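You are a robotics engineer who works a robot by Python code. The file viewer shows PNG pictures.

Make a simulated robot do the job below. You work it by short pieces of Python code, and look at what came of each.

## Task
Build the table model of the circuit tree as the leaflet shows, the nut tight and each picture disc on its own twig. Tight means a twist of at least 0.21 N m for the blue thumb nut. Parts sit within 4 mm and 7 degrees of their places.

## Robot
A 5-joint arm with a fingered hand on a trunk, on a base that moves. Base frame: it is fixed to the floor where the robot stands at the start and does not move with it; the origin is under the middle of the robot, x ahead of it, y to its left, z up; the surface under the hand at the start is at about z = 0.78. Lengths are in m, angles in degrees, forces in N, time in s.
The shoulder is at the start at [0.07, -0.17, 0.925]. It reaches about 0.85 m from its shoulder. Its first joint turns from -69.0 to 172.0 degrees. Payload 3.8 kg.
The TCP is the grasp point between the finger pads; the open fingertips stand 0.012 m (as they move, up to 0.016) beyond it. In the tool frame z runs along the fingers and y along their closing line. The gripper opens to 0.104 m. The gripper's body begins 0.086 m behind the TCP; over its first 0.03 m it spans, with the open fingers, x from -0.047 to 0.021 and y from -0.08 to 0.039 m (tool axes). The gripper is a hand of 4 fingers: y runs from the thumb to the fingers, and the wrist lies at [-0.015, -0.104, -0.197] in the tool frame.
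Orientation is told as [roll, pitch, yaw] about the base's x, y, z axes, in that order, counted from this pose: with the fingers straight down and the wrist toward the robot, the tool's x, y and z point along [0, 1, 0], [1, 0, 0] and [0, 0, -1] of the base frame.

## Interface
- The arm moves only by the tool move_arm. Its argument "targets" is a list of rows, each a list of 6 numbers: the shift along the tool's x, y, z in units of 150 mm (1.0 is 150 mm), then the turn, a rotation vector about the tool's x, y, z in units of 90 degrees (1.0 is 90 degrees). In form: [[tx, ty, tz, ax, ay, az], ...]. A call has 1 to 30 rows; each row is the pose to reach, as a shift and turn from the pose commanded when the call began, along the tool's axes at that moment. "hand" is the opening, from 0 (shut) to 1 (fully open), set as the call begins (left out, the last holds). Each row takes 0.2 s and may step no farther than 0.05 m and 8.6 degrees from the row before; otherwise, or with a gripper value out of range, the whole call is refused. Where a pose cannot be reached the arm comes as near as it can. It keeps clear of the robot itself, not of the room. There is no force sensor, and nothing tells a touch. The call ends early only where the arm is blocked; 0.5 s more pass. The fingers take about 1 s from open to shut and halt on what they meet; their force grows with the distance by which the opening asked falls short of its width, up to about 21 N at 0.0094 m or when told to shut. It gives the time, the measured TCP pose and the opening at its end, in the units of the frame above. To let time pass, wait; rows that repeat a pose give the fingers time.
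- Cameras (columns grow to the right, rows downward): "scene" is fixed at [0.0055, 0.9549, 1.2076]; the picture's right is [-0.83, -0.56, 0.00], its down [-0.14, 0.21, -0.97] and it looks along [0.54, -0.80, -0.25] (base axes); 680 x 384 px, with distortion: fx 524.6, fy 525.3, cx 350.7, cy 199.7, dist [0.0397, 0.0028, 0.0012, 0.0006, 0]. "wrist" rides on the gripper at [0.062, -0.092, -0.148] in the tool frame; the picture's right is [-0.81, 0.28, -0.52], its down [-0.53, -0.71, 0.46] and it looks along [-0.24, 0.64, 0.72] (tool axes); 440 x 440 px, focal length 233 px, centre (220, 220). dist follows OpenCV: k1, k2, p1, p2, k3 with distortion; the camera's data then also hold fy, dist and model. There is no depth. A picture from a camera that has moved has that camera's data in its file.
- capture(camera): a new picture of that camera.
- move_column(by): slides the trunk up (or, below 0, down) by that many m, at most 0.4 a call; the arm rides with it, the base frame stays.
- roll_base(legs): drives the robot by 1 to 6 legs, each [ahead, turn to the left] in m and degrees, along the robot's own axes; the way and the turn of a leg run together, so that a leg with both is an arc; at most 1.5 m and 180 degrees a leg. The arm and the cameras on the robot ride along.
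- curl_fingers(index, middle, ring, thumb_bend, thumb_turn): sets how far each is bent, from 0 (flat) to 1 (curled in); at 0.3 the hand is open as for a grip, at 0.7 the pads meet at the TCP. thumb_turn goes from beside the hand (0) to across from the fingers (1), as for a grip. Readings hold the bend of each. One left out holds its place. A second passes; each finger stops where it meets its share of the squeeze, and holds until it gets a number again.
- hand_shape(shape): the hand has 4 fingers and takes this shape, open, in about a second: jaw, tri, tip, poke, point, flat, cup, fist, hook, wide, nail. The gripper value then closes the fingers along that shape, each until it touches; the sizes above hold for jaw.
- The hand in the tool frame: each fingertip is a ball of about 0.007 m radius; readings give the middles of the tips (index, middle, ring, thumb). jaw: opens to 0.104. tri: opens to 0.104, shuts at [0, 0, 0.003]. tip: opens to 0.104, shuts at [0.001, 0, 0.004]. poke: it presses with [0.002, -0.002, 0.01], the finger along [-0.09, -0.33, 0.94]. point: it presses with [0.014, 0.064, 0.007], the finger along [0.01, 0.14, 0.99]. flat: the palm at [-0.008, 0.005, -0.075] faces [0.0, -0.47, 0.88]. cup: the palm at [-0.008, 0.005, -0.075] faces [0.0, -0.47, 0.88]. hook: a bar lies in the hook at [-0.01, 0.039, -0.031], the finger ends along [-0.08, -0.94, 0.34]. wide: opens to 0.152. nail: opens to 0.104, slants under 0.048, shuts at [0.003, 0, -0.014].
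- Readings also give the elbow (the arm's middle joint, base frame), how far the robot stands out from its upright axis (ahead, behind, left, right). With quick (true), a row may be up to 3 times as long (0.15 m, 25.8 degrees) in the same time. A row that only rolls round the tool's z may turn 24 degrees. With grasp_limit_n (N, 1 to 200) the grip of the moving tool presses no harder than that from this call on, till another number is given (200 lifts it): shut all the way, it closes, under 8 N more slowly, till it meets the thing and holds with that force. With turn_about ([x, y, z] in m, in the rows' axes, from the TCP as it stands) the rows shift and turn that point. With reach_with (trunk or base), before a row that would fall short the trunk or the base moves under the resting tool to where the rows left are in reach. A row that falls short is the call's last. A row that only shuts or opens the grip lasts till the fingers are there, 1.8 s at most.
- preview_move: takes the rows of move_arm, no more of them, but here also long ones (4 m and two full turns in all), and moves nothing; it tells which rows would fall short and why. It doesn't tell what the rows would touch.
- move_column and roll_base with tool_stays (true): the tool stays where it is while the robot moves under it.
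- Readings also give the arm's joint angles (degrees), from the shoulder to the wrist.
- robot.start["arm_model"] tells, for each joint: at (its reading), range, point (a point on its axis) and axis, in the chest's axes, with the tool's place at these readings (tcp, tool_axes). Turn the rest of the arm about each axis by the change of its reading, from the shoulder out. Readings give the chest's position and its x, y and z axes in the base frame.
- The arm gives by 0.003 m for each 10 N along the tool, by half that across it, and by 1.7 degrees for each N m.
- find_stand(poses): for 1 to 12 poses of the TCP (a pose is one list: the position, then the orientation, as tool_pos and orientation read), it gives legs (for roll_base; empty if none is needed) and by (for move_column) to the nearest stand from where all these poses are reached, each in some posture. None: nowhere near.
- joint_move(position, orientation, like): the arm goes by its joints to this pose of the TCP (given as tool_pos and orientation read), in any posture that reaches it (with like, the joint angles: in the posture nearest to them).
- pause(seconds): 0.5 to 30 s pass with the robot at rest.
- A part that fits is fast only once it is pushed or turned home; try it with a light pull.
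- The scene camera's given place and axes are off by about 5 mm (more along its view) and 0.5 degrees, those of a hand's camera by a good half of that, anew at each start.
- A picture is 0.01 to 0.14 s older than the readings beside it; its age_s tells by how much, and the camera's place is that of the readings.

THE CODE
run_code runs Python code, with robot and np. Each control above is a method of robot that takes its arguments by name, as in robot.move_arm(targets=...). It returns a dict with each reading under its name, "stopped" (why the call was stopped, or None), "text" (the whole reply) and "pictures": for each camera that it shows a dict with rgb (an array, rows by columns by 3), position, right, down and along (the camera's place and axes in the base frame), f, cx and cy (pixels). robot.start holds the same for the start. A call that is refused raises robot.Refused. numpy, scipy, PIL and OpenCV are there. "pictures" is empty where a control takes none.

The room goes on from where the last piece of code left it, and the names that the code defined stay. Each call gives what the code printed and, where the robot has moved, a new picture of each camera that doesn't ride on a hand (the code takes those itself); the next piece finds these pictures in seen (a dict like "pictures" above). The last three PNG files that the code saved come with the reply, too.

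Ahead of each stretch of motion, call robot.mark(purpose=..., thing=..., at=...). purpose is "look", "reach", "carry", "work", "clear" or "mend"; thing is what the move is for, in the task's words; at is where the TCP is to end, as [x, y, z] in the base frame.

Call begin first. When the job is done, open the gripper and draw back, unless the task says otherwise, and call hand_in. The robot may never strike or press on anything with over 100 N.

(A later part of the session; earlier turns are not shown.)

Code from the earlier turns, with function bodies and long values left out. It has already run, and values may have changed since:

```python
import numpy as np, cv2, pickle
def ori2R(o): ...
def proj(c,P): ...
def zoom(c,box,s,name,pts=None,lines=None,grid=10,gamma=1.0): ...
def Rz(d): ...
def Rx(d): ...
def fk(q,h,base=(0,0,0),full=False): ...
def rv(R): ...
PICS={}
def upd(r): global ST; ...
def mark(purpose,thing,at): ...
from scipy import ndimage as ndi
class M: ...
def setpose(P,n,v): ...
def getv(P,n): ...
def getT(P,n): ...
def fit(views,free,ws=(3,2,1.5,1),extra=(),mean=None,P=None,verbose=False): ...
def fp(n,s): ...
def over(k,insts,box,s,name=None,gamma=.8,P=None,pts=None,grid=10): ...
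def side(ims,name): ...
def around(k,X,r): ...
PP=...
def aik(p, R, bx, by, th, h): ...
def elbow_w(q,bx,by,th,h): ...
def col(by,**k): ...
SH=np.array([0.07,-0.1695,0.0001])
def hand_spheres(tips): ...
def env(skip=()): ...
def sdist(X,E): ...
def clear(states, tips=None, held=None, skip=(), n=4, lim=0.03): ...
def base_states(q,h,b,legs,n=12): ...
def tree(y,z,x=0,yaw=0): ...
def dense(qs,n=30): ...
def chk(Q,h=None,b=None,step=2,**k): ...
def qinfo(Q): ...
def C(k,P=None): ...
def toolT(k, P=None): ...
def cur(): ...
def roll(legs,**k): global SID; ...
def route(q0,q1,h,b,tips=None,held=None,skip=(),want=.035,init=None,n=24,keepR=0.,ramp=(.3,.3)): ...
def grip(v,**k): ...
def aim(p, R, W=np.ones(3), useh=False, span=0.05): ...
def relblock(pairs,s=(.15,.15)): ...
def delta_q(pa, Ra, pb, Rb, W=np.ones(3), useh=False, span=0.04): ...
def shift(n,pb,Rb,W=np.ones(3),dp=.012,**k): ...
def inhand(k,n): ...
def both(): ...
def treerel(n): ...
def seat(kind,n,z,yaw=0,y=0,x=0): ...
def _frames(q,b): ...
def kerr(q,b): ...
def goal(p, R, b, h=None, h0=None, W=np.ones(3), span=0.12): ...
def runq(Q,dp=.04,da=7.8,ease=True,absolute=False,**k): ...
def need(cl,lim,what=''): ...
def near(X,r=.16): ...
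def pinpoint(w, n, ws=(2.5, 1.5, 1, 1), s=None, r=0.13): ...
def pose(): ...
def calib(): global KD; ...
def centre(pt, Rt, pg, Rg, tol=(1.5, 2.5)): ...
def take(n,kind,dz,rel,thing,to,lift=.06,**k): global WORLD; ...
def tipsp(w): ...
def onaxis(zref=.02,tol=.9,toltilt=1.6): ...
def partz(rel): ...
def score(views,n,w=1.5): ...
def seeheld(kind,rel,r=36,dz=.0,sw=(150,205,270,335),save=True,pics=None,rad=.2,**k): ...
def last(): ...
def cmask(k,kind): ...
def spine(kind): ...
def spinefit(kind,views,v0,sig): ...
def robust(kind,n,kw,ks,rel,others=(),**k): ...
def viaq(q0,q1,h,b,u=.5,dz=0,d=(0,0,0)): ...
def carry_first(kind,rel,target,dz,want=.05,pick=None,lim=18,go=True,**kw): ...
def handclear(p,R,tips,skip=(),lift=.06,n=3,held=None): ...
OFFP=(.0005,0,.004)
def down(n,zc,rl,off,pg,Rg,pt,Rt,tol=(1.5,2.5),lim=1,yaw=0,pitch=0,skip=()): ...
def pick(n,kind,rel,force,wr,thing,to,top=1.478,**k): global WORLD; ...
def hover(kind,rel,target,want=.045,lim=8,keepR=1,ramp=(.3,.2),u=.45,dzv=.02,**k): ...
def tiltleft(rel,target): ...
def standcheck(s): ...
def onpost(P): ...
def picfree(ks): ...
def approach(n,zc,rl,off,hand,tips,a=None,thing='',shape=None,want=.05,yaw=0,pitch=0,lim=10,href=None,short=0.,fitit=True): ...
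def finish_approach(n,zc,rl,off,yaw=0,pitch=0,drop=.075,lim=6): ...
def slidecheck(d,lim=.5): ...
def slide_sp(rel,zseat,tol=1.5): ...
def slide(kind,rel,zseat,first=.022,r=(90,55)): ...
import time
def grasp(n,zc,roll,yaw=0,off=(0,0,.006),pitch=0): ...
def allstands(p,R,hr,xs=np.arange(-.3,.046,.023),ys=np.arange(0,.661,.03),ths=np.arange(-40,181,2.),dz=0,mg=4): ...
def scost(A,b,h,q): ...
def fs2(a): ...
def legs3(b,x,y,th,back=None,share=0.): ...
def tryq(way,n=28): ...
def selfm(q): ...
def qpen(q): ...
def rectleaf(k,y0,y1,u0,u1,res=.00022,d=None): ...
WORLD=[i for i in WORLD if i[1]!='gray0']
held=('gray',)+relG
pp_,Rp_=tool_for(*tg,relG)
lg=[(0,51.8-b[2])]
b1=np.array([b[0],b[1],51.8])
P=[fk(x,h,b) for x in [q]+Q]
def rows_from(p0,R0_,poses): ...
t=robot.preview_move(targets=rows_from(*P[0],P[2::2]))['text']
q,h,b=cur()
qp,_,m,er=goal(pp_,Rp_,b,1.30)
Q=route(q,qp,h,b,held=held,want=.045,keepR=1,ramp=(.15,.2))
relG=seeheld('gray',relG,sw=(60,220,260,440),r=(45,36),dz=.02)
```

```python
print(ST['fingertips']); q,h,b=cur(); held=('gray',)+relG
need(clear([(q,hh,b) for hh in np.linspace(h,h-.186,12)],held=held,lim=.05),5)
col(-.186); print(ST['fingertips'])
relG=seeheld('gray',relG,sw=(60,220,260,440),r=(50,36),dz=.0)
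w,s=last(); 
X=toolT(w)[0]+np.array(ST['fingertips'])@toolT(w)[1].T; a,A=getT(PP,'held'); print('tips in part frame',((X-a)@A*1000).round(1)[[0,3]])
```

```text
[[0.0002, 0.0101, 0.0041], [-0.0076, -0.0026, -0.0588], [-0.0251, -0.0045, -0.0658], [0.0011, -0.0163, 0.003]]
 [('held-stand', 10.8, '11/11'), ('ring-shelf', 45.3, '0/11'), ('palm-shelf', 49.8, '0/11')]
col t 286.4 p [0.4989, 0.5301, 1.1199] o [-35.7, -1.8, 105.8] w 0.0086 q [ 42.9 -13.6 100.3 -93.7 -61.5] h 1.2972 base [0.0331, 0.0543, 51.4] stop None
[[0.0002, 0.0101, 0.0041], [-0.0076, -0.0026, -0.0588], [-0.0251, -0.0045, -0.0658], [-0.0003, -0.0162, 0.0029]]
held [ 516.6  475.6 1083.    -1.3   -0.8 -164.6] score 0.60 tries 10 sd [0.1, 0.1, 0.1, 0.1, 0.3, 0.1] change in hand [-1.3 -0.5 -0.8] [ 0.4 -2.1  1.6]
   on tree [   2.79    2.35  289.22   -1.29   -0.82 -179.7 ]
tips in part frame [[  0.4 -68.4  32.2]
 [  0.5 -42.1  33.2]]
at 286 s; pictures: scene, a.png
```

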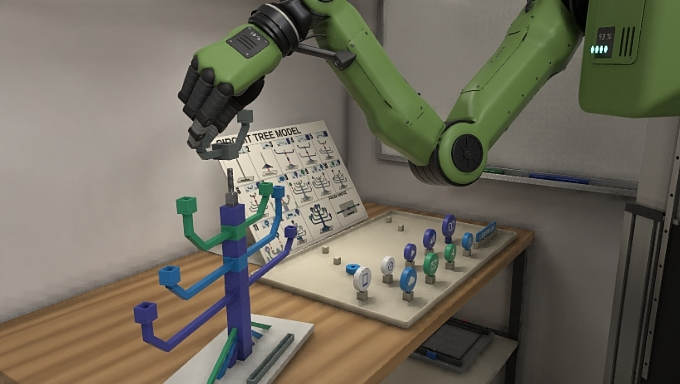

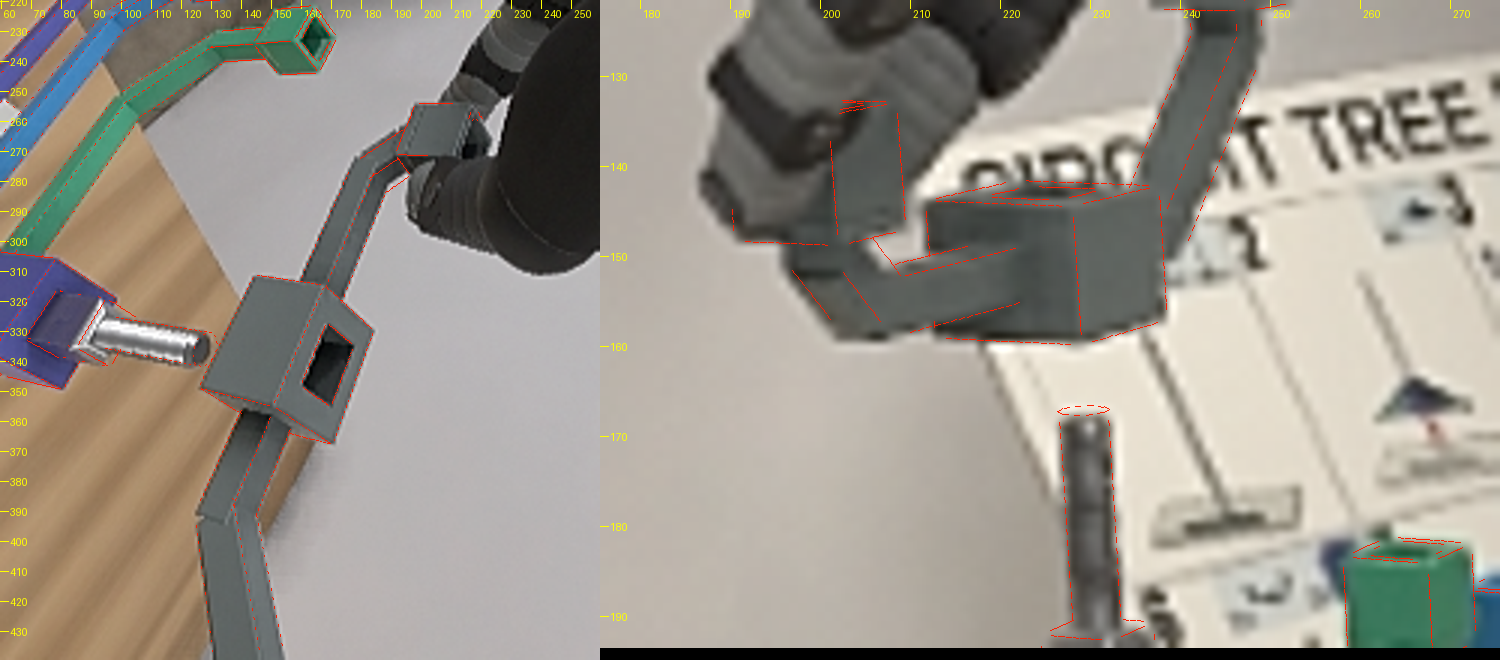

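```python
pb,Rb=tree(0,.283,yaw=180); shift('held',pb,Rb)
relG=seeheld('gray',relG,sw=(60,220,260,440),r=(50,36),dz=.0)
v=treerel('held')
if np.hypot(v[0],v[1])<1.8:
    col(-(v[2]-249)/1000); relG=seeheld('gray',relG,sw=(60,220,260,440),r=(50,36),dz=.0)
```

```text
shift [-2.1 -3.  -6.2] [-1.  -1.1 -0.3] left [0.53 0.81 1.02] margin 9
arm t 286.9 p [0.4964, 0.5262, 1.1111] o [-36.0, -0.8, 106.9] w 0.0086 q [ 41.6 -13.8 101.2 -94.  -63.1] h 1.2972 base [0.0331, 0.0543, 51.4] stop None
held [ 514.8  471.5 1075.9   -0.4   -0.9 -163.5] score 0.61 tries 10 sd [0.1, 0.1, 0.1, 0.1, 0.3, 0.2] change in hand [ 0.1 -0.1 -0.2] [ 0.  -0.4  0.1]
   on tree [  -0.06   -1.16  282.1    -0.36   -0.92 -178.56]
col t 287.9 p [0.4963, 0.5254, 1.0778] o [-35.9, -0.9, 106.8] w 0.0086 q [ 41.8 -13.8 101.2 -94.2 -63. ] h 1.2619 base [0.0331, 0.0543, 51.4] stop None
held [ 515.4  472.1 1043.4   -0.2    0.7 -163.5] score 0.62 tries 1 sd [0.1, 0.1, 0.1, 0.1, 0.3, 0.2] change in hand [-0.5  0.1  0.8] [0.1 1.6 0. ]
   on tree [   0.73   -0.67  249.6    -0.24    0.72 -178.57]
at 288 s; pictures: scene, a.png
```

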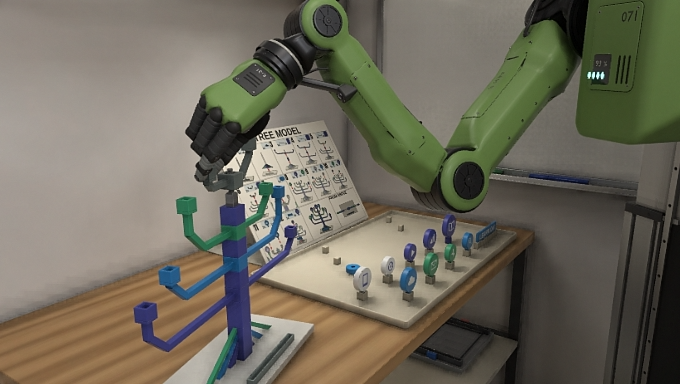

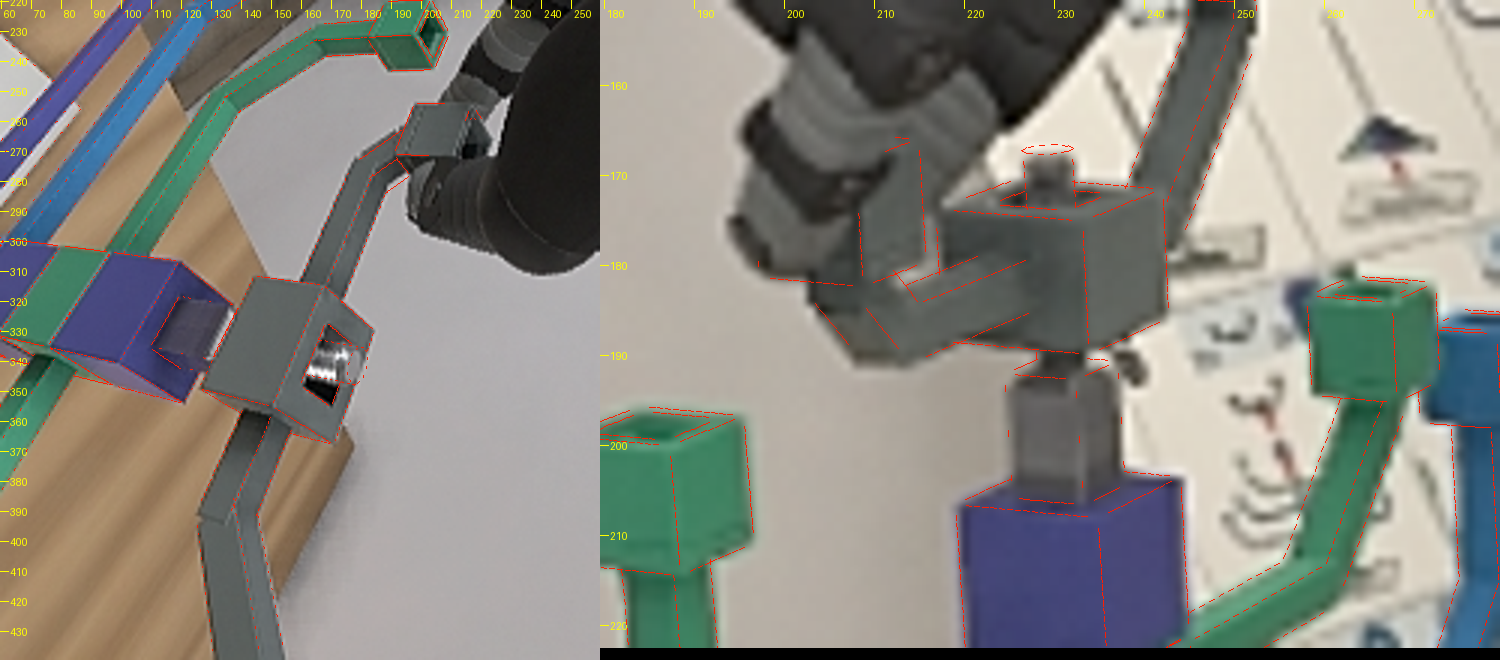

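```python
q,h,b=cur(); pt,Rt=toolT(last()[0])
for d in(.016,.019,.022): print(d,handclear(pt-[0,0,d],Rt,ST['fingertips'],n=2),handclear(pt-[0,0,d],Rt,tipsp(.022),n=2))
print(clear([(q,h-.022,b)],lim=.1,skip=['stand','greenT','sBT']))
col(-.019); relG=seeheld('gray',relG,sw=(60,220,260,440),r=(50,36),dz=.0)
```

```text
0.016 [('index-greenT', 11.5), ('thumb-stand', 21.5)] [('index-greenT', 6.4), ('thumb-stand', 19.5)]
0.019 [('index-greenT', 9.1), ('thumb-stand', 20.5)] [('index-greenT', 4.0), ('thumb-stand', 18.9)]
0.022 [('index-greenT', 7.0), ('thumb-stand', 19.7)] [('index-greenT', 2.1), ('thumb-stand', 18.3)]
[('thumb-sCT', 76.0, '0/0'), ('index-blueT', 86.5, '0/0'), ('index-sCT', 87.2, '0/0'), ('thumb-blueT', 100.0, '0/0')]
col t 288.9 p [0.4963, 0.5265, 1.0605] o [-36.1, -0.9, 106.9] w 0.0093 q [ 41.9 -13.9 101.2 -94.  -63. ] h 1.2451 base [0.0331, 0.0544, 51.5] stop None
held [ 516.7  474.2 1025.6    2.     6.6 -156.2] score 0.26 tries 10 sd [0.3, 0.2, 0.2, 0.2, 0.6, 0.2] change in hand [-1.9  0.1  0.7] [1.9 5.9 7.1]
   on tree [   2.51    0.95  231.82    2.04    6.61 -171.33]
at 289 s; pictures: scene, a.png
```

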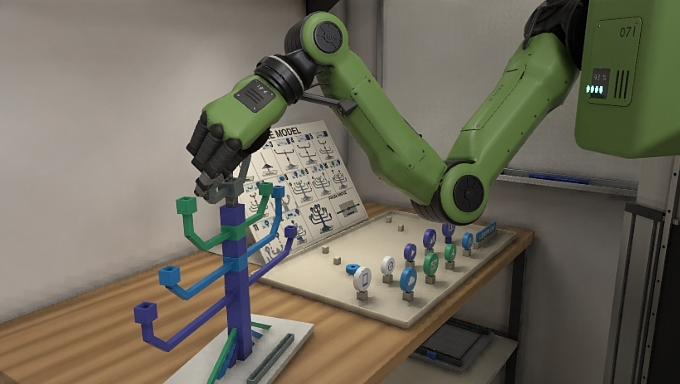

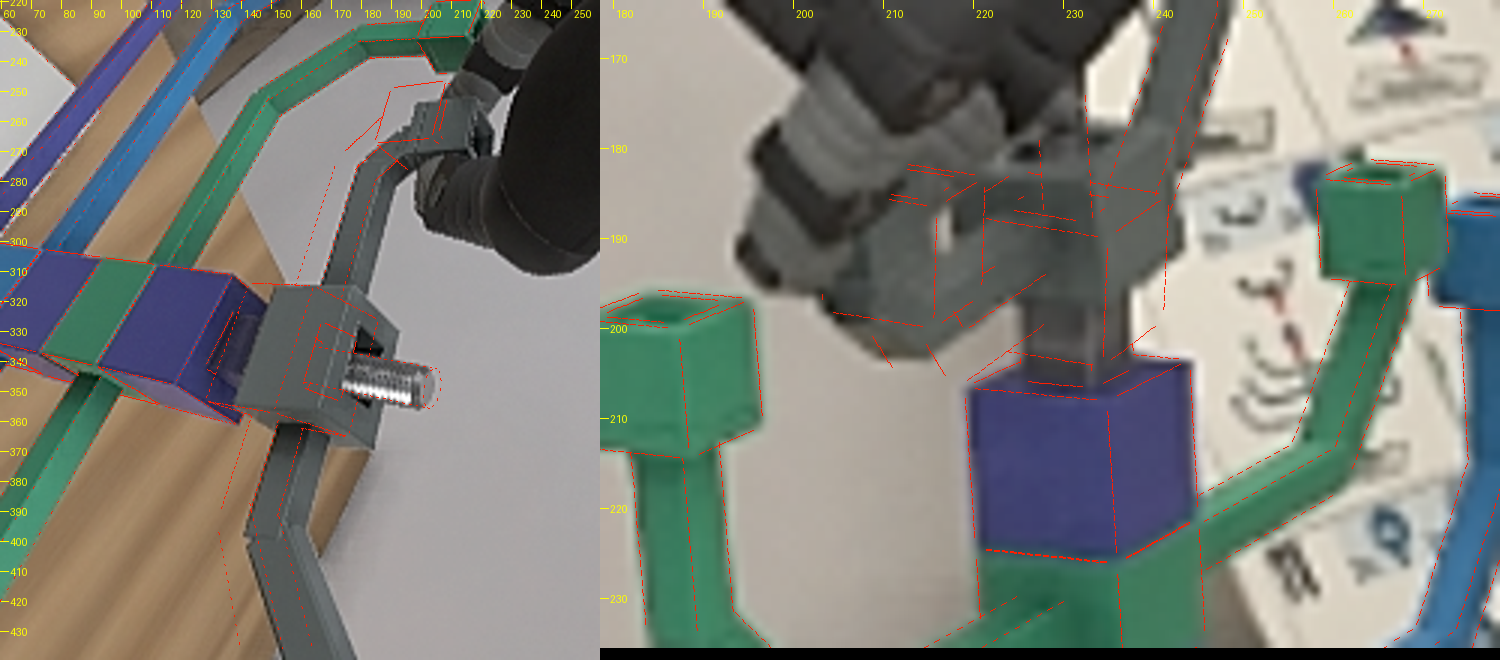

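```python
w,s=last(); vv=near(pose()[0],.2); best=[]
for z,rx in[(.240,8),(.241,10),(.239,7),(.242,11)]:
    p,R=tree(0,z,yaw=180); R=R@Rx(rx); pt,Rt=toolT(w); r2=robust('gray','held',w,s,(Rt.T@(p-pt),Rt.T@R),vv,tries=3); 
    views={k:[('gray','held')]+[o+(1,) for o in vv] for k in(w,s)}; best.append((score(views,'held'),getv(PP,'held'))); print(treerel('held'))
setpose(PP,'held',max(best,key=lambda t:t[0])[1]); print(treerel('held')); standcheck(s)
X=getT(PP,'held')[0]; it=[('gray','held')]+vv
side([over(w,it,(90,220,260,440),4),over(s,it,around(s,X,(40,40)),11)],'a.png')
X=toolT(w)[0]+np.array(ST['fingertips'])@toolT(w)[1].T; a,A=getT(PP,'held'); print('tips in part frame',((X-a)@A*1000).round(1)[[0,3]], ST['fingertips'])
```

```text
held [ 514.9  471.7 1033.7    7.2    0.2 -163.5] score 0.58 tries 3 sd [0.1, 0.1, 0.1, 0.1, 0.3, 0.2] change in hand [-0.  -1.   0.1] [-0.8  0.3  1.3]
[   0.14   -0.99  239.9     7.2     0.17 -178.64]
held [ 512.8  473.1 1034.5    8.5   -2.1 -165.1] score 0.44 tries 3 sd [0.2, 0.1, 0.1, 0.2, 0.3, 0.2] change in hand [ 1.5  1.  -0.7] [-1.5 -2.1  0.1]
[ -1.6    0.93 240.7    8.5   -2.13 179.76]
held [ 514.9  471.7 1033.7    7.2    0.2 -163.5] score 0.59 tries 3 sd [0.1, 0.1, 0.1, 0.1, 0.3, 0.2] change in hand [-0.6 -1.  -0.7] [0.2 0.3 1.3]
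[   0.15   -0.99  239.9     7.2     0.18 -178.64]
held [ 513.9  471.2 1035.    10.    -7.  -164.1] score 0.34 tries 3 sd [0.2, 0.1, 0.1, 0.2, 0.4, 0.2] change in hand [ 1.3 -1.2  0.1] [-1.  -6.7  2.1]
[  -0.95   -1.16  241.19    9.99   -6.96 -179.2 ]
[   0.14   -0.99  239.9     7.2     0.17 -178.64]
stand moved by [-0.05 -0.15  0.    0.    0.    0.04]
tips in part frame [[  0.3 -66.7  31.4]
 [  0.5 -41.5  31.9]] [[0.0011, 0.0103, 0.0053], [-0.0076, -0.0026, -0.0588], [-0.0251, -0.0045, -0.0658], [-0.001, -0.0146, 0.0018]]
at 289 s; pictures: a.png
```

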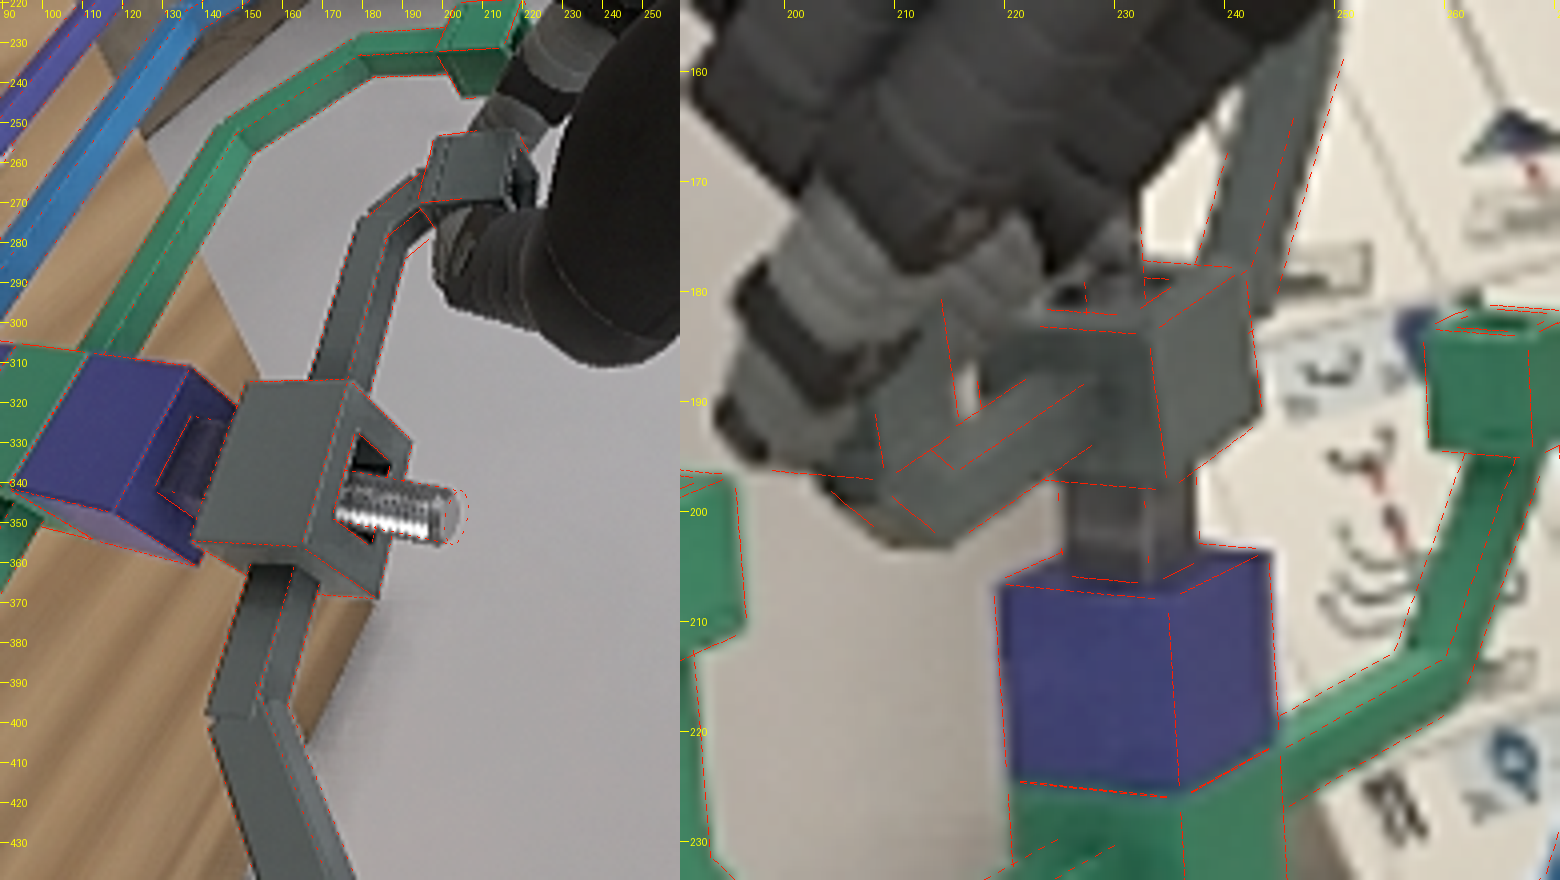

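```python
pt,Rt=pose(); mark('mend','grey branch',pt+[0,0,.007])
q1,h,m,er=delta_q(pt,Rt,pt+[0,0,.007]+getT(PP,'stand')[1]@[0,-.0008,0],Rt); runq(dense([cur()[0],q1],10),dp=.012,da=4,ease=False)
w,s=both(); vv=near(pose()[0],.2); best=[]
for z,rx in[(.240,1),(.238,2),(.241,4)]:
    p,R=tree(0,z,yaw=180); R=R@Rx(rx); pt,Rt=toolT(w); r2=robust('gray','held',w,s,(Rt.T@(p-pt),Rt.T@R),vv,tries=2)
    views={k:[('gray','held')]+[o+(1,) for o in vv] for k in(w,s)}; best.append((score(views,'held'),getv(PP,'held')))
setpose(PP,'held',max(best,key=lambda t:t[0])[1]); print(treerel('held'))
X=getT(PP,'held')[0]; it=[('gray','held')]+vv
side([over(w,it,(90,220,260,440),4),over(s,it,around(s,X,(40,40)),11)],'a.png'); print(handclear(*toolT(w),tipsp(.028),n=3))
```

```text
arm t 289.5 p [0.4967, 0.5253, 1.0666] o [-36.0, -1.0, 106.8] w 0.0094 q [ 42.5 -13.8 101.4 -95.  -62.8] h 1.2451 base [0.033, 0.0543, 51.4] stop None
held [ 513.4  472.2 1034.1    2.2    1.8 -164.8] score 0.52 tries 2 sd [0.2, 0.1, 0.1, 0.2, 0.3, 0.2] change in hand [ 0.8 -1.3 -0.7] [1.2 2.  0.1]
held [ 514.7  471.5 1033.5    2.4    3.  -165.2] score 0.57 tries 2 sd [0.1, 0.1, 0.1, 0.1, 0.3, 0.2] change in hand [-0.9 -1.  -1.6] [ 0.5  3.  -0.4]
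held [ 513.5  471.8 1034.3    3.8   -3.  -164.5] score 0.34 tries 2 sd [0.2, 0.2, 0.2, 0.2, 0.5, 0.3] change in hand [ 1.3 -0.5 -0.3] [-0.2 -3.   0.6]
[ -0.13  -1.05 239.77   2.43   3.   179.74]
[('index-greenT', 6.9), ('thumb-stand', 18.4)]
at 289 s; pictures: scene, a.png
```

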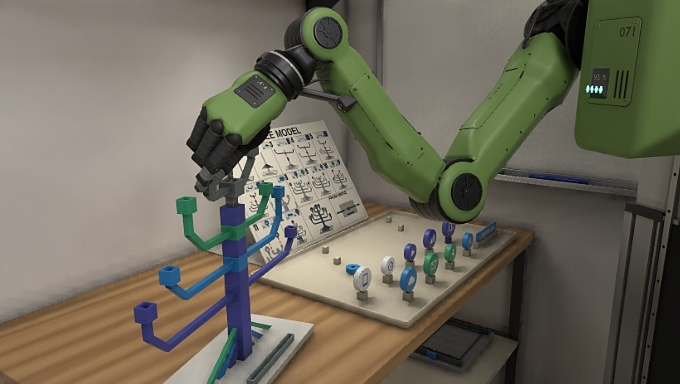

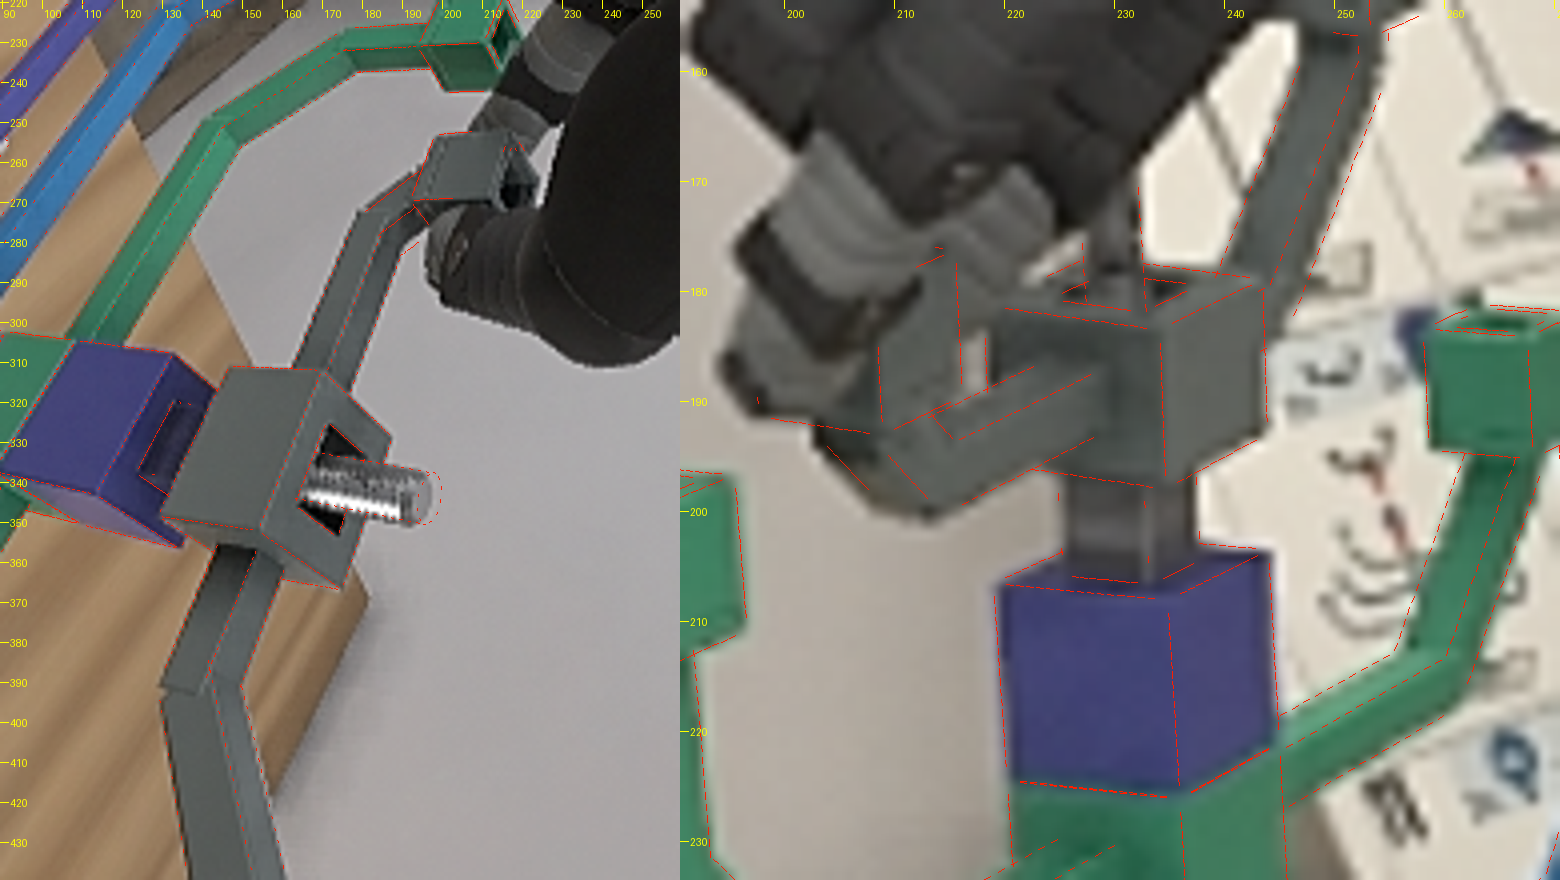

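```python
mark('clear','grey branch',pose()[0]); grip(.29)
seat('gray','grayT',.2254,yaw=180)
w,s=both(); vv=near(pose()[0],.2); pf=picfree([w]); fit({w:vv,s:vv},{**pf,**fp('grayT',[1,1,4,2,2,2])},ws=(3,2,1,1),mean={k:0 for k in pf}); print(treerel('grayT'))
X=getT(PP,'grayT')[0]
side([over(w,vv,(70,220,260,440),4),over(s,vv,around(s,X,(40,40)),11)],'a.png')
```

```text
arm t 291.0 p [0.4979, 0.5239, 1.0657] o [-36.0, -0.9, 106.8] w 0.0314 q [ 42.5 -13.7 101.4 -95.1 -62.8] h 1.2451 base [0.0331, 0.0543, 51.4] stop None
   tips [[-0.0001, 0.0228, 0.0038], [-0.009, -0.0042, -0.0498], [0.0003, -0.0233, 0.0032]]
[   0.26   -0.17  225.27    0.12    0.23 -178.98]
at 291 s; pictures: scene, a.png
```

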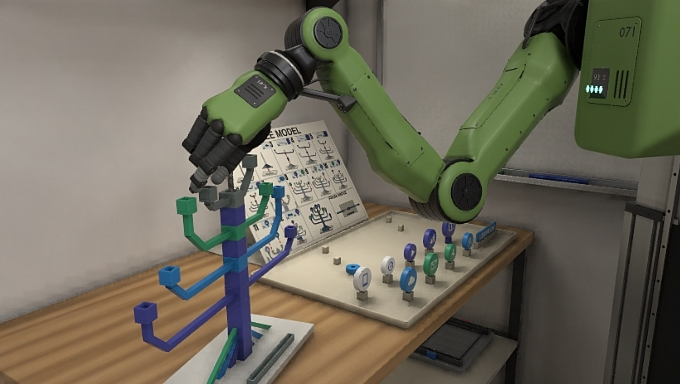

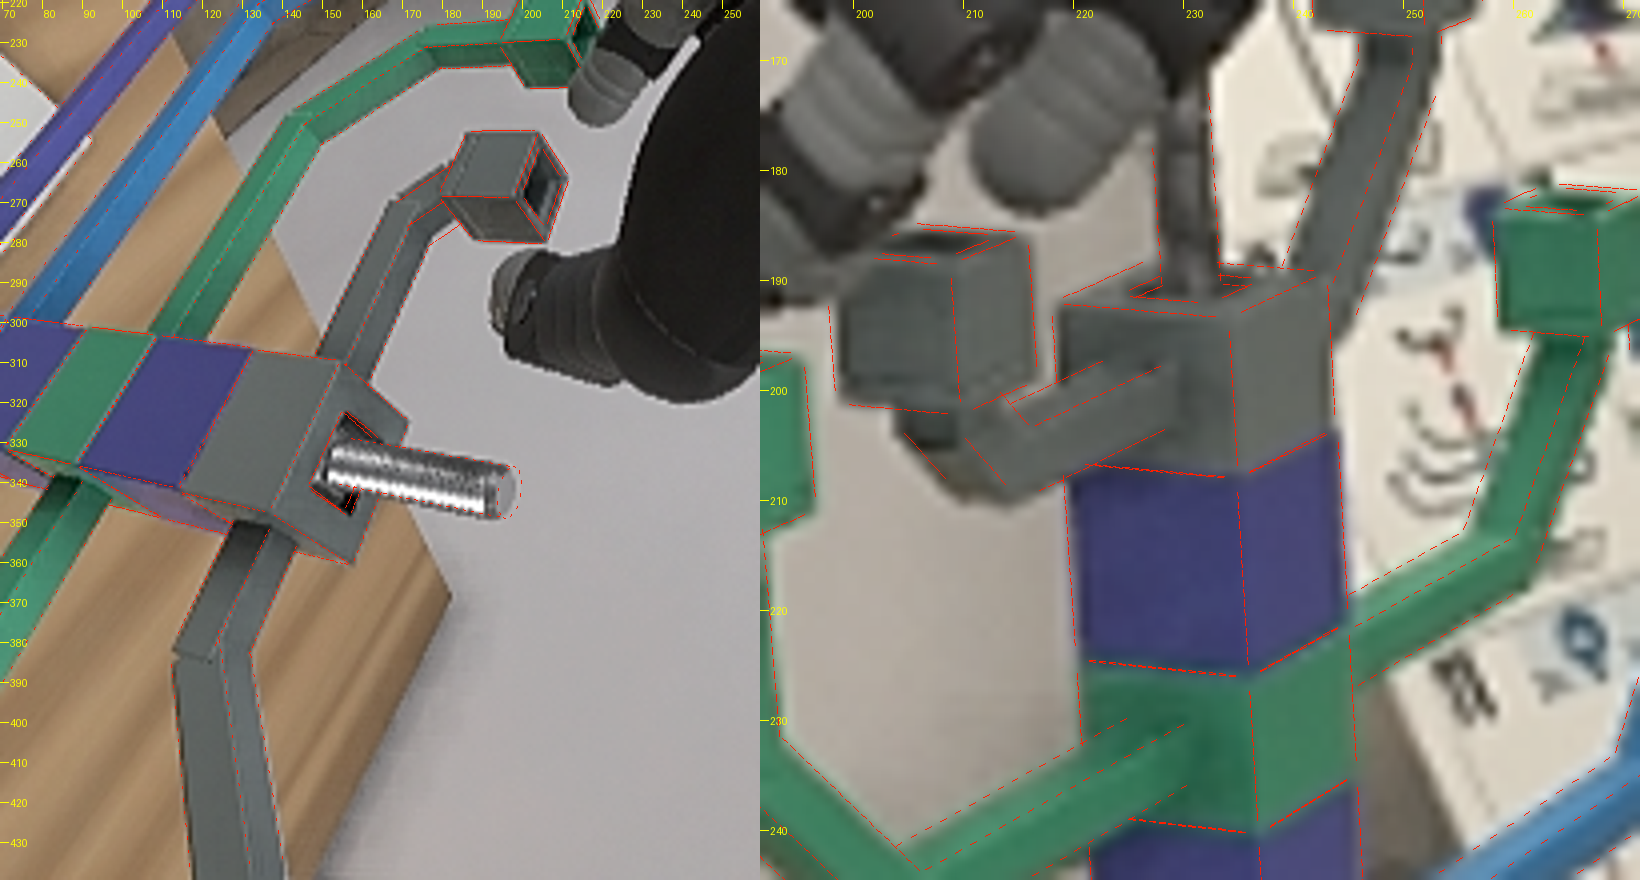

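```python
seat('gray','grayT',.2253,yaw=180); WORLD=list(dict.fromkeys(WORLD))
w,s=last(); ims=[zoom(PICS[w],(140,310,210,365),12,None,grid=10)]
side(ims,'a.png')
X=getT(PP,'nut0')[0]+[0,0,.005]; lst=[]
for k in PICS:
    if k[0]!='W': continue
    c=C(k); d=(X-c['position'])@c['along']; u=proj(c,X)[0]
    if d>.05 and 15<u[0]<425 and 15<u[1]<425 and PICS[k].get('mask') is not None and PICS[k]['mask'][int(u[1]),int(u[0])]==0: lst.append((round(d,3),k))
lst.sort(); print(lst[:12])
side([zoom(PICS[k],around(k,X,int(233*.024/d)+4),int(380/(2*(int(233*.024/d)+4))),None,grid=0,gamma=.7) for d,k in lst[:4]],'b.png')
```

```text
[(np.float64(0.148), 'W37'), (np.float64(0.204), 'W26'), (np.float64(0.224), 'W36'), (np.float64(0.225), 'W38'), (np.float64(0.319), 'W6'), (np.float64(0.369), 'W4')]
at 291 s; pictures: a.png, b.png
```

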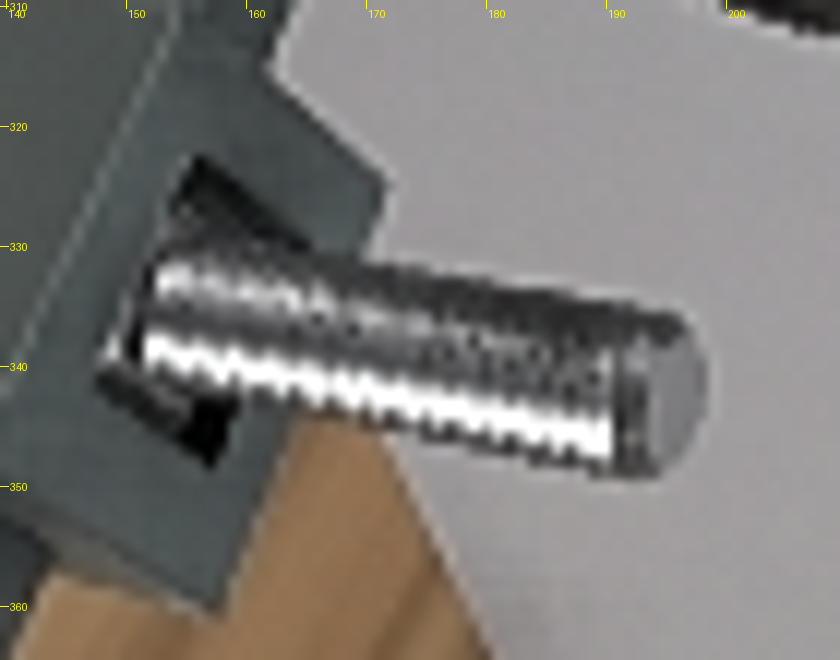

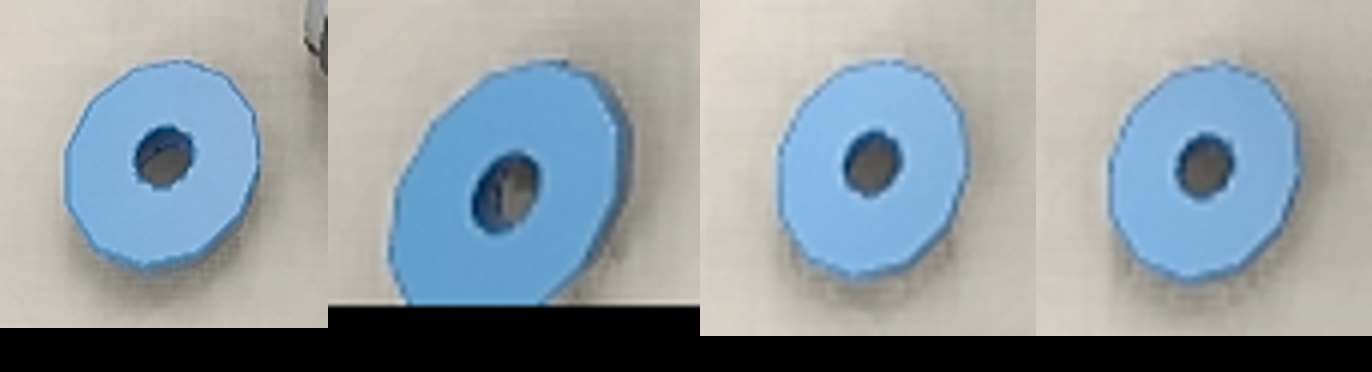

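```python
def nutpose(psi,rho,z,phi=0,off=OFFP):
    p,R=tree(0,z); Rt=R@Rz(psi)@ori2R([rho,phi,0]); return p-Rt@np.array(off),Rt
E_=[e for e in env() if e[0] in('grayT','greenT','blueT','stand')]
def hc(psi,rho,z,w=.036,phi=0):
    HS,L=hand_spheres(tipsp(w)); p,R=nutpose(psi,rho,z,phi); return ((sdist(p+HS[:,:3]@R.T,E_)-HS[:,3:]).min()*1000)
print(np.array(tipsp(.036)).round(4))
rhos=np.arange(-50,51,10); print('psi\\rho',rhos)
for psi in range(-180,180,15): print('%5d'%psi,np.array([hc(psi,r,.2525) for r in rhos]).round().astype(int))
X=getT(PP,'nut0')[0]; side([zoom(PICS[k],around(k,X,14),20,None,grid=0,gamma=.7) for k in('S0','S67')],'a.png')
```

```text
[[ 0.001   0.0253  0.004 ]
 [-0.0085 -0.003  -0.052 ]
 [-0.0249 -0.007  -0.0572]
 [ 0.     -0.0263  0.003 ]]
psi\rho [-50 -40 -30 -20 -10   0  10  20  30  40  50]
 -180 [ 7  8  8  8  8  8  8  7  2 -3 -8]
 -165 [ 2  7  7  7  7  7  8  8  8  5 -1]
 -150 [-9 -2  5  5  5  5  5  5  6  6  6]
 -135 [-10 -11  -5   1   4   4   4   4   4   5   2]
 -120 [-10 -11 -10  -9  -4   2   6   6   6   3   0]
 -105 [ -6  -9 -10  -9 -10  -8  -5   1   5   3   1]
  -90 [ 3  2  0 -3 -7 -8 -8 -8 -6 -2  1]
  -75 [  1   3   5   5   5   0  -6  -8 -10  -9  -9]
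  -60 [ 0  3  5  5  5  5  5  0 -5 -9 -9]
  -45 [  1   4   4   4   4   3  -1  -4  -5  -8 -10]
  -30 [  5   5   6   6   6   2  -2 -10  -9 -11 -11]
  -15 [  7   8   8   8   8   5   0  -8  -9 -10 -11]
    0 [ 8  8  8  8  8  8  5 -2 -9 -8 -9]
   15 [ 7  7  7  7  7  7  8  3 -3 -7 -6]
   30 [ 5  5  5  5  5  5  5  5  6  0 -7]
   45 [ -2   2   4   4   4   4   4   4  -1  -8 -14]
   60 [ -6  -3   0   3   6   6   3  -2  -7 -10 -13]
   75 [-5 -3 -1  1  3  1 -1 -3 -6 -5 -3]
   90 [ 4  3  2  0 -1 -1 -1 -1  2  2  2]
  105 [-3 -4 -7 -4 -2  0  4  4  3  1 -1]
  120 [-12 -11  -8  -4   2   5   5   5   5   1  -1]
  135 [-13  -9  -3   4   4   4   4   2  -1  -1  -3]
  150 [ -9  -1   6   6   6   6   6   0  -7  -9 -11]
  165 [ -1   7   8   8   8   8   8   1  -6  -9 -11]
at 291 s; pictures: a.png
```

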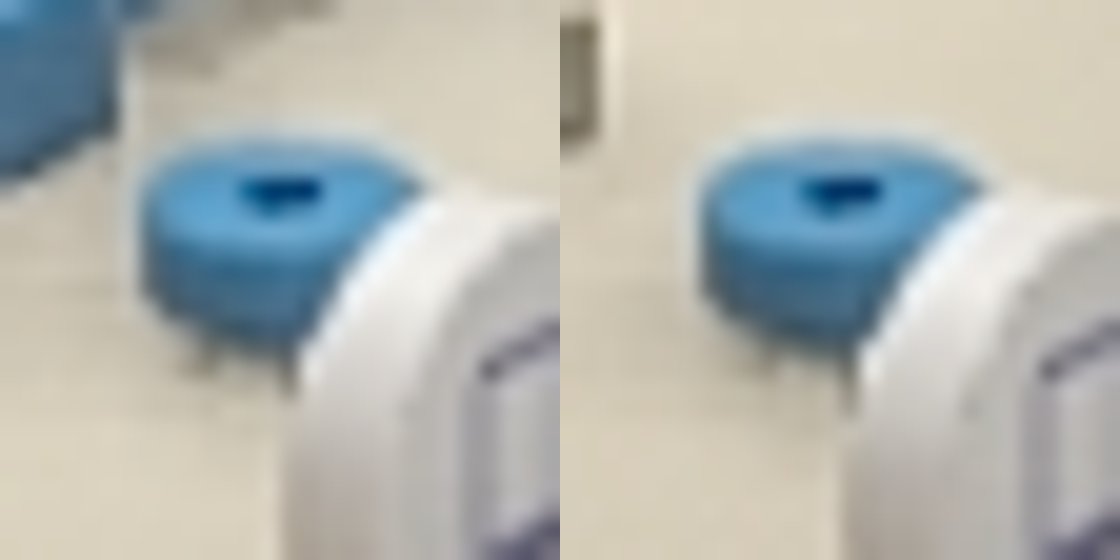

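```python
PSI=np.arange(-180,181,5.); RHO=np.arange(-45,45.1,2.5)
CL={z:np.array([[hc(p_,r_,z) for r_ in RHO] for p_ in PSI]) for z in(.2525,.27)}
def strokes(X,Y,T,H,z,clr=2.5,tol=2.,mg=4):
    n=len(X); best=np.zeros(n); st=np.zeros(n); run=np.zeros(n); prev=np.zeros((n,len(RHO)),bool); L=np.zeros((n,len(RHO)),np.int16)
    for i,psi in enumerate(PSI):
        ok=np.zeros((n,len(RHO)),bool)
        for j,r in enumerate(RHO):
            if CL[z][i,j]<clr: continue
            p,R=nutpose(psi,r,z); q,e,m=aik(p,R,X,Y,T,H); E=elbow_w(q,X,Y,T,H)
            ok[:,j]=(np.abs(e)<tol)&(m>mg)&(selfm(q)>1.5)&((E[:,2]>.96)|(E[:,0]<.24))&~((q[:,3]<-102)&(q[:,4]<-35))
        Lp=ndi.maximum_filter1d(L,5,axis=1); L=np.where(ok,Lp+1,0).astype(np.int16); mx=L.max(1); up=mx>best; best=np.where(up,mx,best); st=np.where(up,psi,st)
    return (best-1)*5,st
X,Y,T,H=[v.ravel() for v in np.meshgrid([-.2,-.12,-.04,.04],np.arange(0,.67,.11),np.arange(-30,131,10.),np.arange(1.1,1.49,.06),indexing='ij')]
t=np.radians(T); c=tree(0,0)[0]; d=np.hypot(c[0]-X-SH[0]*np.cos(t)+SH[1]*np.sin(t),c[1]-Y-SH[0]*np.sin(t)-SH[1]*np.cos(t)); k=d<.75; X,Y,T,H=X[k],Y[k],T[k],H[k]; print(len(X))
t0=time.time(); Ls,en=strokes(X,Y,T,H,.2525); print(time.time()-t0)
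for i in np.argsort(-Ls)[:25]: print('(%.2f %.2f %.0f) h%.2f: %d deg, psi %d..%d'%(X[i],Y[i],T[i],H[i],Ls[i],en[i]-Ls[i],en[i]))
```

```text
3010
6.937740087509155
(-0.20 0.55 50) h1.46: 120 deg, psi -75..45
(-0.20 0.44 60) h1.46: 120 deg, psi -80..40
(-0.12 0.11 90) h1.46: 115 deg, psi -75..40
(-0.20 0.33 70) h1.46: 115 deg, psi -75..40
(-0.20 0.22 80) h1.46: 110 deg, psi -70..40
(-0.04 0.00 100) h1.46: 110 deg, psi -70..40
(-0.04 0.66 30) h1.46: 105 deg, psi -70..35
(-0.12 0.55 40) h1.46: 105 deg, psi -65..40
(-0.20 0.44 50) h1.46: 105 deg, psi -65..40
(-0.20 0.33 60) h1.40: 105 deg, psi -65..40
(-0.12 0.44 50) h1.46: 105 deg, psi -65..40
(-0.20 0.33 60) h1.46: 100 deg, psi -60..40
(-0.20 0.22 70) h1.40: 100 deg, psi -60..40
(-0.20 0.66 40) h1.46: 100 deg, psi -75..25
(-0.12 0.33 60) h1.46: 100 deg, psi -55..45
(-0.12 0.66 30) h1.46: 100 deg, psi -70..30
(-0.20 0.44 50) h1.40: 95 deg, psi -65..30
(-0.20 0.55 40) h1.46: 95 deg, psi -65..30
(-0.20 0.22 70) h1.34: 95 deg, psi -60..35
(-0.20 0.22 80) h1.40: 95 deg, psi -75..20
(-0.04 0.66 20) h1.46: 90 deg, psi -60..30
(-0.20 0.11 90) h1.40: 90 deg, psi -65..25
(-0.20 0.55 40) h1.40: 90 deg, psi -65..25
(-0.12 0.22 70) h1.46: 85 deg, psi -40..45
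(-0.20 0.66 30) h1.46: 85 deg, psi -65..20
at 291 s; pictures: none, as the robot has not moved
```

```python
def stroke_curve(b,h,z,psis,r0=0):
    out=[]; rs=np.arange(-50,50.1,1.)
    for psi in psis:
        res=[aik(*nutpose(psi,r,z),*b,h) for r in rs]; e=np.array([abs(x[1]) if x[2]>-10 else 99 for x in res]); j=np.argmin(e+np.abs(rs-r0)*.02); r0=rs[j]
        out.append((psi,rs[j],float(res[j][1]),float(res[j][2]),hc(psi,rs[j],z),res[j][0]))
    return out
for b_,h_ in[((-.12,.11,90),1.46),((-.04,0,100),1.46),((-.1,.05,92),1.44),((-.1,.05,88),1.42)]:
    print(b_,h_)
    for r in stroke_curve(b_,h_,.2525,np.arange(45,-91,-15),-20): print('  psi %4d rho %4d e %.1f m %3d clr %3d'%r[:5],r[5].round())
```

```text
(-0.12, 0.11, 90) 1.46
  psi   45 rho  -44 e -0.0 m  36 clr   0 [-12.  57.  92. -71.  32.]
  psi   30 rho  -40 e -0.1 m  34 clr   5 [ -2.  52.  86. -81.  34.]
  psi   15 rho  -35 e 0.3 m  26 clr   7 [  6.  50.  79. -88.  41.]
  psi    0 rho  -30 e 0.6 m  21 clr   8 [ 13.  48.  72. -94.  49.]
  psi  -15 rho  -26 e -0.0 m  16 clr   7 [ 19.  47.  64. -98.  58.]
  psi  -30 rho  -22 e -0.2 m  13 clr   5 [  26.   46.   55. -101.   69.]
  psi  -45 rho  -18 e -0.2 m  11 clr   4 [  31.   46.   47. -103.   80.]
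  psi  -60 rho  -14 e -0.2 m  10 clr   5 [  37.   46.   38. -104.   93.]
  psi  -75 rho   -9 e 0.4 m  10 clr   4 [  42.   46.   31. -105.  106.]
  psi  -90 rho   -3 e 0.6 m   6 clr  -8 [  46.   45.   25. -105.  121.]
(-0.04, 0, 100) 1.46
  psi   45 rho  -40 e 0.6 m  36 clr   1 [ -4.  53.  88. -78.  33.]
  psi   30 rho  -36 e -0.4 m  28 clr   5 [  4.  50.  81. -87.  38.]
  psi   15 rho  -31 e -0.1 m  22 clr   7 [ 11.  48.  74. -93.  46.]
  psi    0 rho  -26 e 0.5 m  17 clr   8 [ 17.  47.  67. -97.  56.]
  psi  -15 rho  -22 e 0.2 m  14 clr   7 [  23.   46.   60. -101.   67.]
  psi  -30 rho  -18 e 0.3 m  11 clr   5 [  29.   46.   52. -104.   78.]
  psi  -45 rho  -14 e 0.5 m   9 clr   4 [  34.   45.   44. -105.   90.]
  psi  -60 rho  -10 e 0.5 m   9 clr   5 [  39.   45.   36. -106.  103.]
  psi  -75 rho   -5 e 0.4 m   9 clr   2 [  45.   45.   28. -106.  117.]
  psi  -90 rho    2 e -0.2 m   3 clr  -7 [  49.   44.   21. -105.  133.]
(-0.1, 0.05, 92) 1.44
  psi   45 rho  -42 e 0.2 m  39 clr   0 [ -1.  53.  89. -75.  25.]
  psi   30 rho  -36 e 0.4 m  31 clr   5 [  7.  50.  82. -83.  31.]
  psi   15 rho  -30 e 0.5 m  25 clr   7 [ 14.  48.  76. -89.  40.]
  psi    0 rho  -25 e -0.3 m  20 clr   8 [ 20.  47.  69. -94.  49.]
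  psi  -15 rho  -19 e 0.6 m  17 clr   7 [ 24.  47.  64. -98.  62.]
  psi  -30 rho  -14 e 0.5 m  13 clr   5 [  28.   46.   58. -101.   74.]
  psi  -45 rho  -10 e -0.5 m  10 clr   4 [  33.   45.   52. -104.   87.]
  psi  -60 rho   -4 e 0.2 m   8 clr   5 [  35.   45.   48. -106.  102.]
  psi  -75 rho    3 e 0.1 m   6 clr  -2 [  37.   44.   46. -109.  118.]
  psi  -90 rho   12 e -2.2 m   4 clr  -7 [  38.   42.   44. -110.  136.]
(-0.1, 0.05, 88) 1.42
  psi   45 rho  -40 e -0.3 m  37 clr   1 [  6.  49.  90. -77.  17.]
  psi   30 rho  -33 e -0.3 m  30 clr   5 [ 13.  46.  84. -85.  26.]
  psi   15 rho  -26 e 0.0 m  24 clr   7 [ 19.  45.  79. -91.  36.]
  psi    0 rho  -20 e -0.4 m  19 clr   8 [ 23.  45.  74. -95.  48.]
  psi  -15 rho  -14 e -0.3 m  15 clr   7 [ 26.  44.  70. -99.  62.]
  psi  -30 rho   -8 e -0.3 m  12 clr   5 [  28.   44.   67. -103.   76.]
  psi  -45 rho   -1 e -0.1 m   9 clr   3 [  29.   43.   66. -106.   92.]
  psi  -60 rho   13 e -0.0 m   7 clr   4 [  24.   43.   72. -107.  115.]
  psi  -75 rho   12 e -4.9 m   3 clr  -6 [  34.   40.   60. -112.  124.]
  psi  -90 rho   11 e -8.1 m   2 clr  -7 [  45.   38.   43. -112.  135.]
at 291 s; pictures: none, as the robot has not moved
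```

```python
q,h,b=cur(); setpose(PP,'nut0',np.r_[getv(PP,'nut0')[:3],0,0,0])
for rl in(-35,-28,-20):
    for yw in range(-120,121,15):
        pg,Rg,rel=grasp('nut0',.005,rl,yaw=yw,off=OFFP); hs=np.arange(1.1,1.45,.002); qq,e,m=aik(pg,Rg,*b,hs); i=np.argmin(np.abs(e)+(m<3)*100)
        if abs(e[i])<1 and m[i]>=3: print(rl,yw,'h %.3f'%hs[i],qq[i].round(),'m %.0f self %.0f elbow'%(m[i],selfm(qq[i])),elbow_w(qq[i],*b,hs[i]).round(2),handclear(pg,Rg,tipsp(.042),skip=['nut0'],n=2))
X,Y,T,H=[v.ravel() for v in np.meshgrid(np.arange(-.1,.041,.035),[0,.03,.06],np.arange(84,115,3.),np.arange(1.38,1.461,.02),indexing='ij')]
Ls,en=strokes(X,Y,T,H,.2525,mg=7)
for i in np.argsort(-Ls-X*30)[:14]: print('(%.3f %.2f %.0f) h%.2f: %d deg, psi %d..%d'%(X[i],Y[i],T[i],H[i],Ls[i],en[i]-Ls[i],en[i]))
```

```text
-35 -90 h 1.338 [  39.   21.   23. -111.  109.] m 4 self 37 elbow [0.44 0.1  1.11] []
-35 75 h 1.246 [-31.  45. 122. -46.   4.] m 6 self 44 elbow [ 0.34 -0.22  1.03] [('thumb-clock0', 16.7), ('camera-mail0', 21.6)]
-35 90 h 1.216 [-41.  67. 123. -32.  16.] m 5 self 64 elbow [ 0.41 -0.24  1.1 ] [('palm-clock0', 20.8), ('thumb-clock0', 23.0)]
-35 105 h 1.226 [-46.  74. 117. -14.  13.] m 11 self 71 elbow [ 0.43 -0.24  1.14] [('index-clock0', 15.5), ('palm-clock0', 16.5)]
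-35 120 h 1.226 [-49.  80. 110.   3.   9.] m 17 self 77 elbow [ 0.46 -0.22  1.17] [('index-clock0', 10.1), ('palm-clock0', 15.5)]
-28 -90 h 1.360 [  32.   20.   34. -110.  114.] m 5 self 34 elbow [0.42 0.08 1.11] []
-28 60 h 1.268 [-25.  38. 118. -56.  10.] m 10 self 37 elbow [ 0.32 -0.2   1.01] [('thumb-clock0', 21.2)]
-28 90 h 1.208 [-46.  80. 123. -28.  34.] m 5 self 78 elbow [ 0.46 -0.22  1.15] []
-28 120 h 1.220 [-51.  89. 109.   6.  20.] m 15 self 86 elbow [ 0.48 -0.2   1.19] [('index-clock0', 18.2), ('palm-clock0', 24.5)]
-20 -90 h 1.368 [  25.   19.   48. -112.  121.] m 3 self 31 elbow [0.4  0.06 1.09] []
-20 45 h 1.286 [-21.  35. 115. -62.  22.] m 13 self 34 elbow [ 0.31 -0.17  1.01] [('thumb-clock0', 22.4)]
(-0.100 0.06 96) h1.44: 115 deg, psi -75..40
(-0.065 0.00 99) h1.46: 110 deg, psi -70..40
(-0.065 0.00 99) h1.44: 110 deg, psi -70..40
(-0.065 0.03 96) h1.46: 110 deg, psi -70..40
(-0.065 0.03 93) h1.46: 110 deg, psi -65..45
(-0.065 0.00 96) h1.46: 110 deg, psi -65..45
(-0.100 0.03 96) h1.44: 110 deg, psi -70..40
(-0.100 0.03 96) h1.46: 110 deg, psi -70..40
(-0.100 0.06 93) h1.46: 110 deg, psi -70..40
(-0.100 0.06 90) h1.46: 110 deg, psi -70..40
(-0.100 0.06 93) h1.44: 110 deg, psi -70..40
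(-0.100 0.03 96) h1.42: 110 deg, psi -70..40
(-0.030 0.00 102) h1.46: 105 deg, psi -65..40
(-0.065 0.00 96) h1.44: 105 deg, psi -65..40
at 291 s; pictures: none, as the robot has not moved
```

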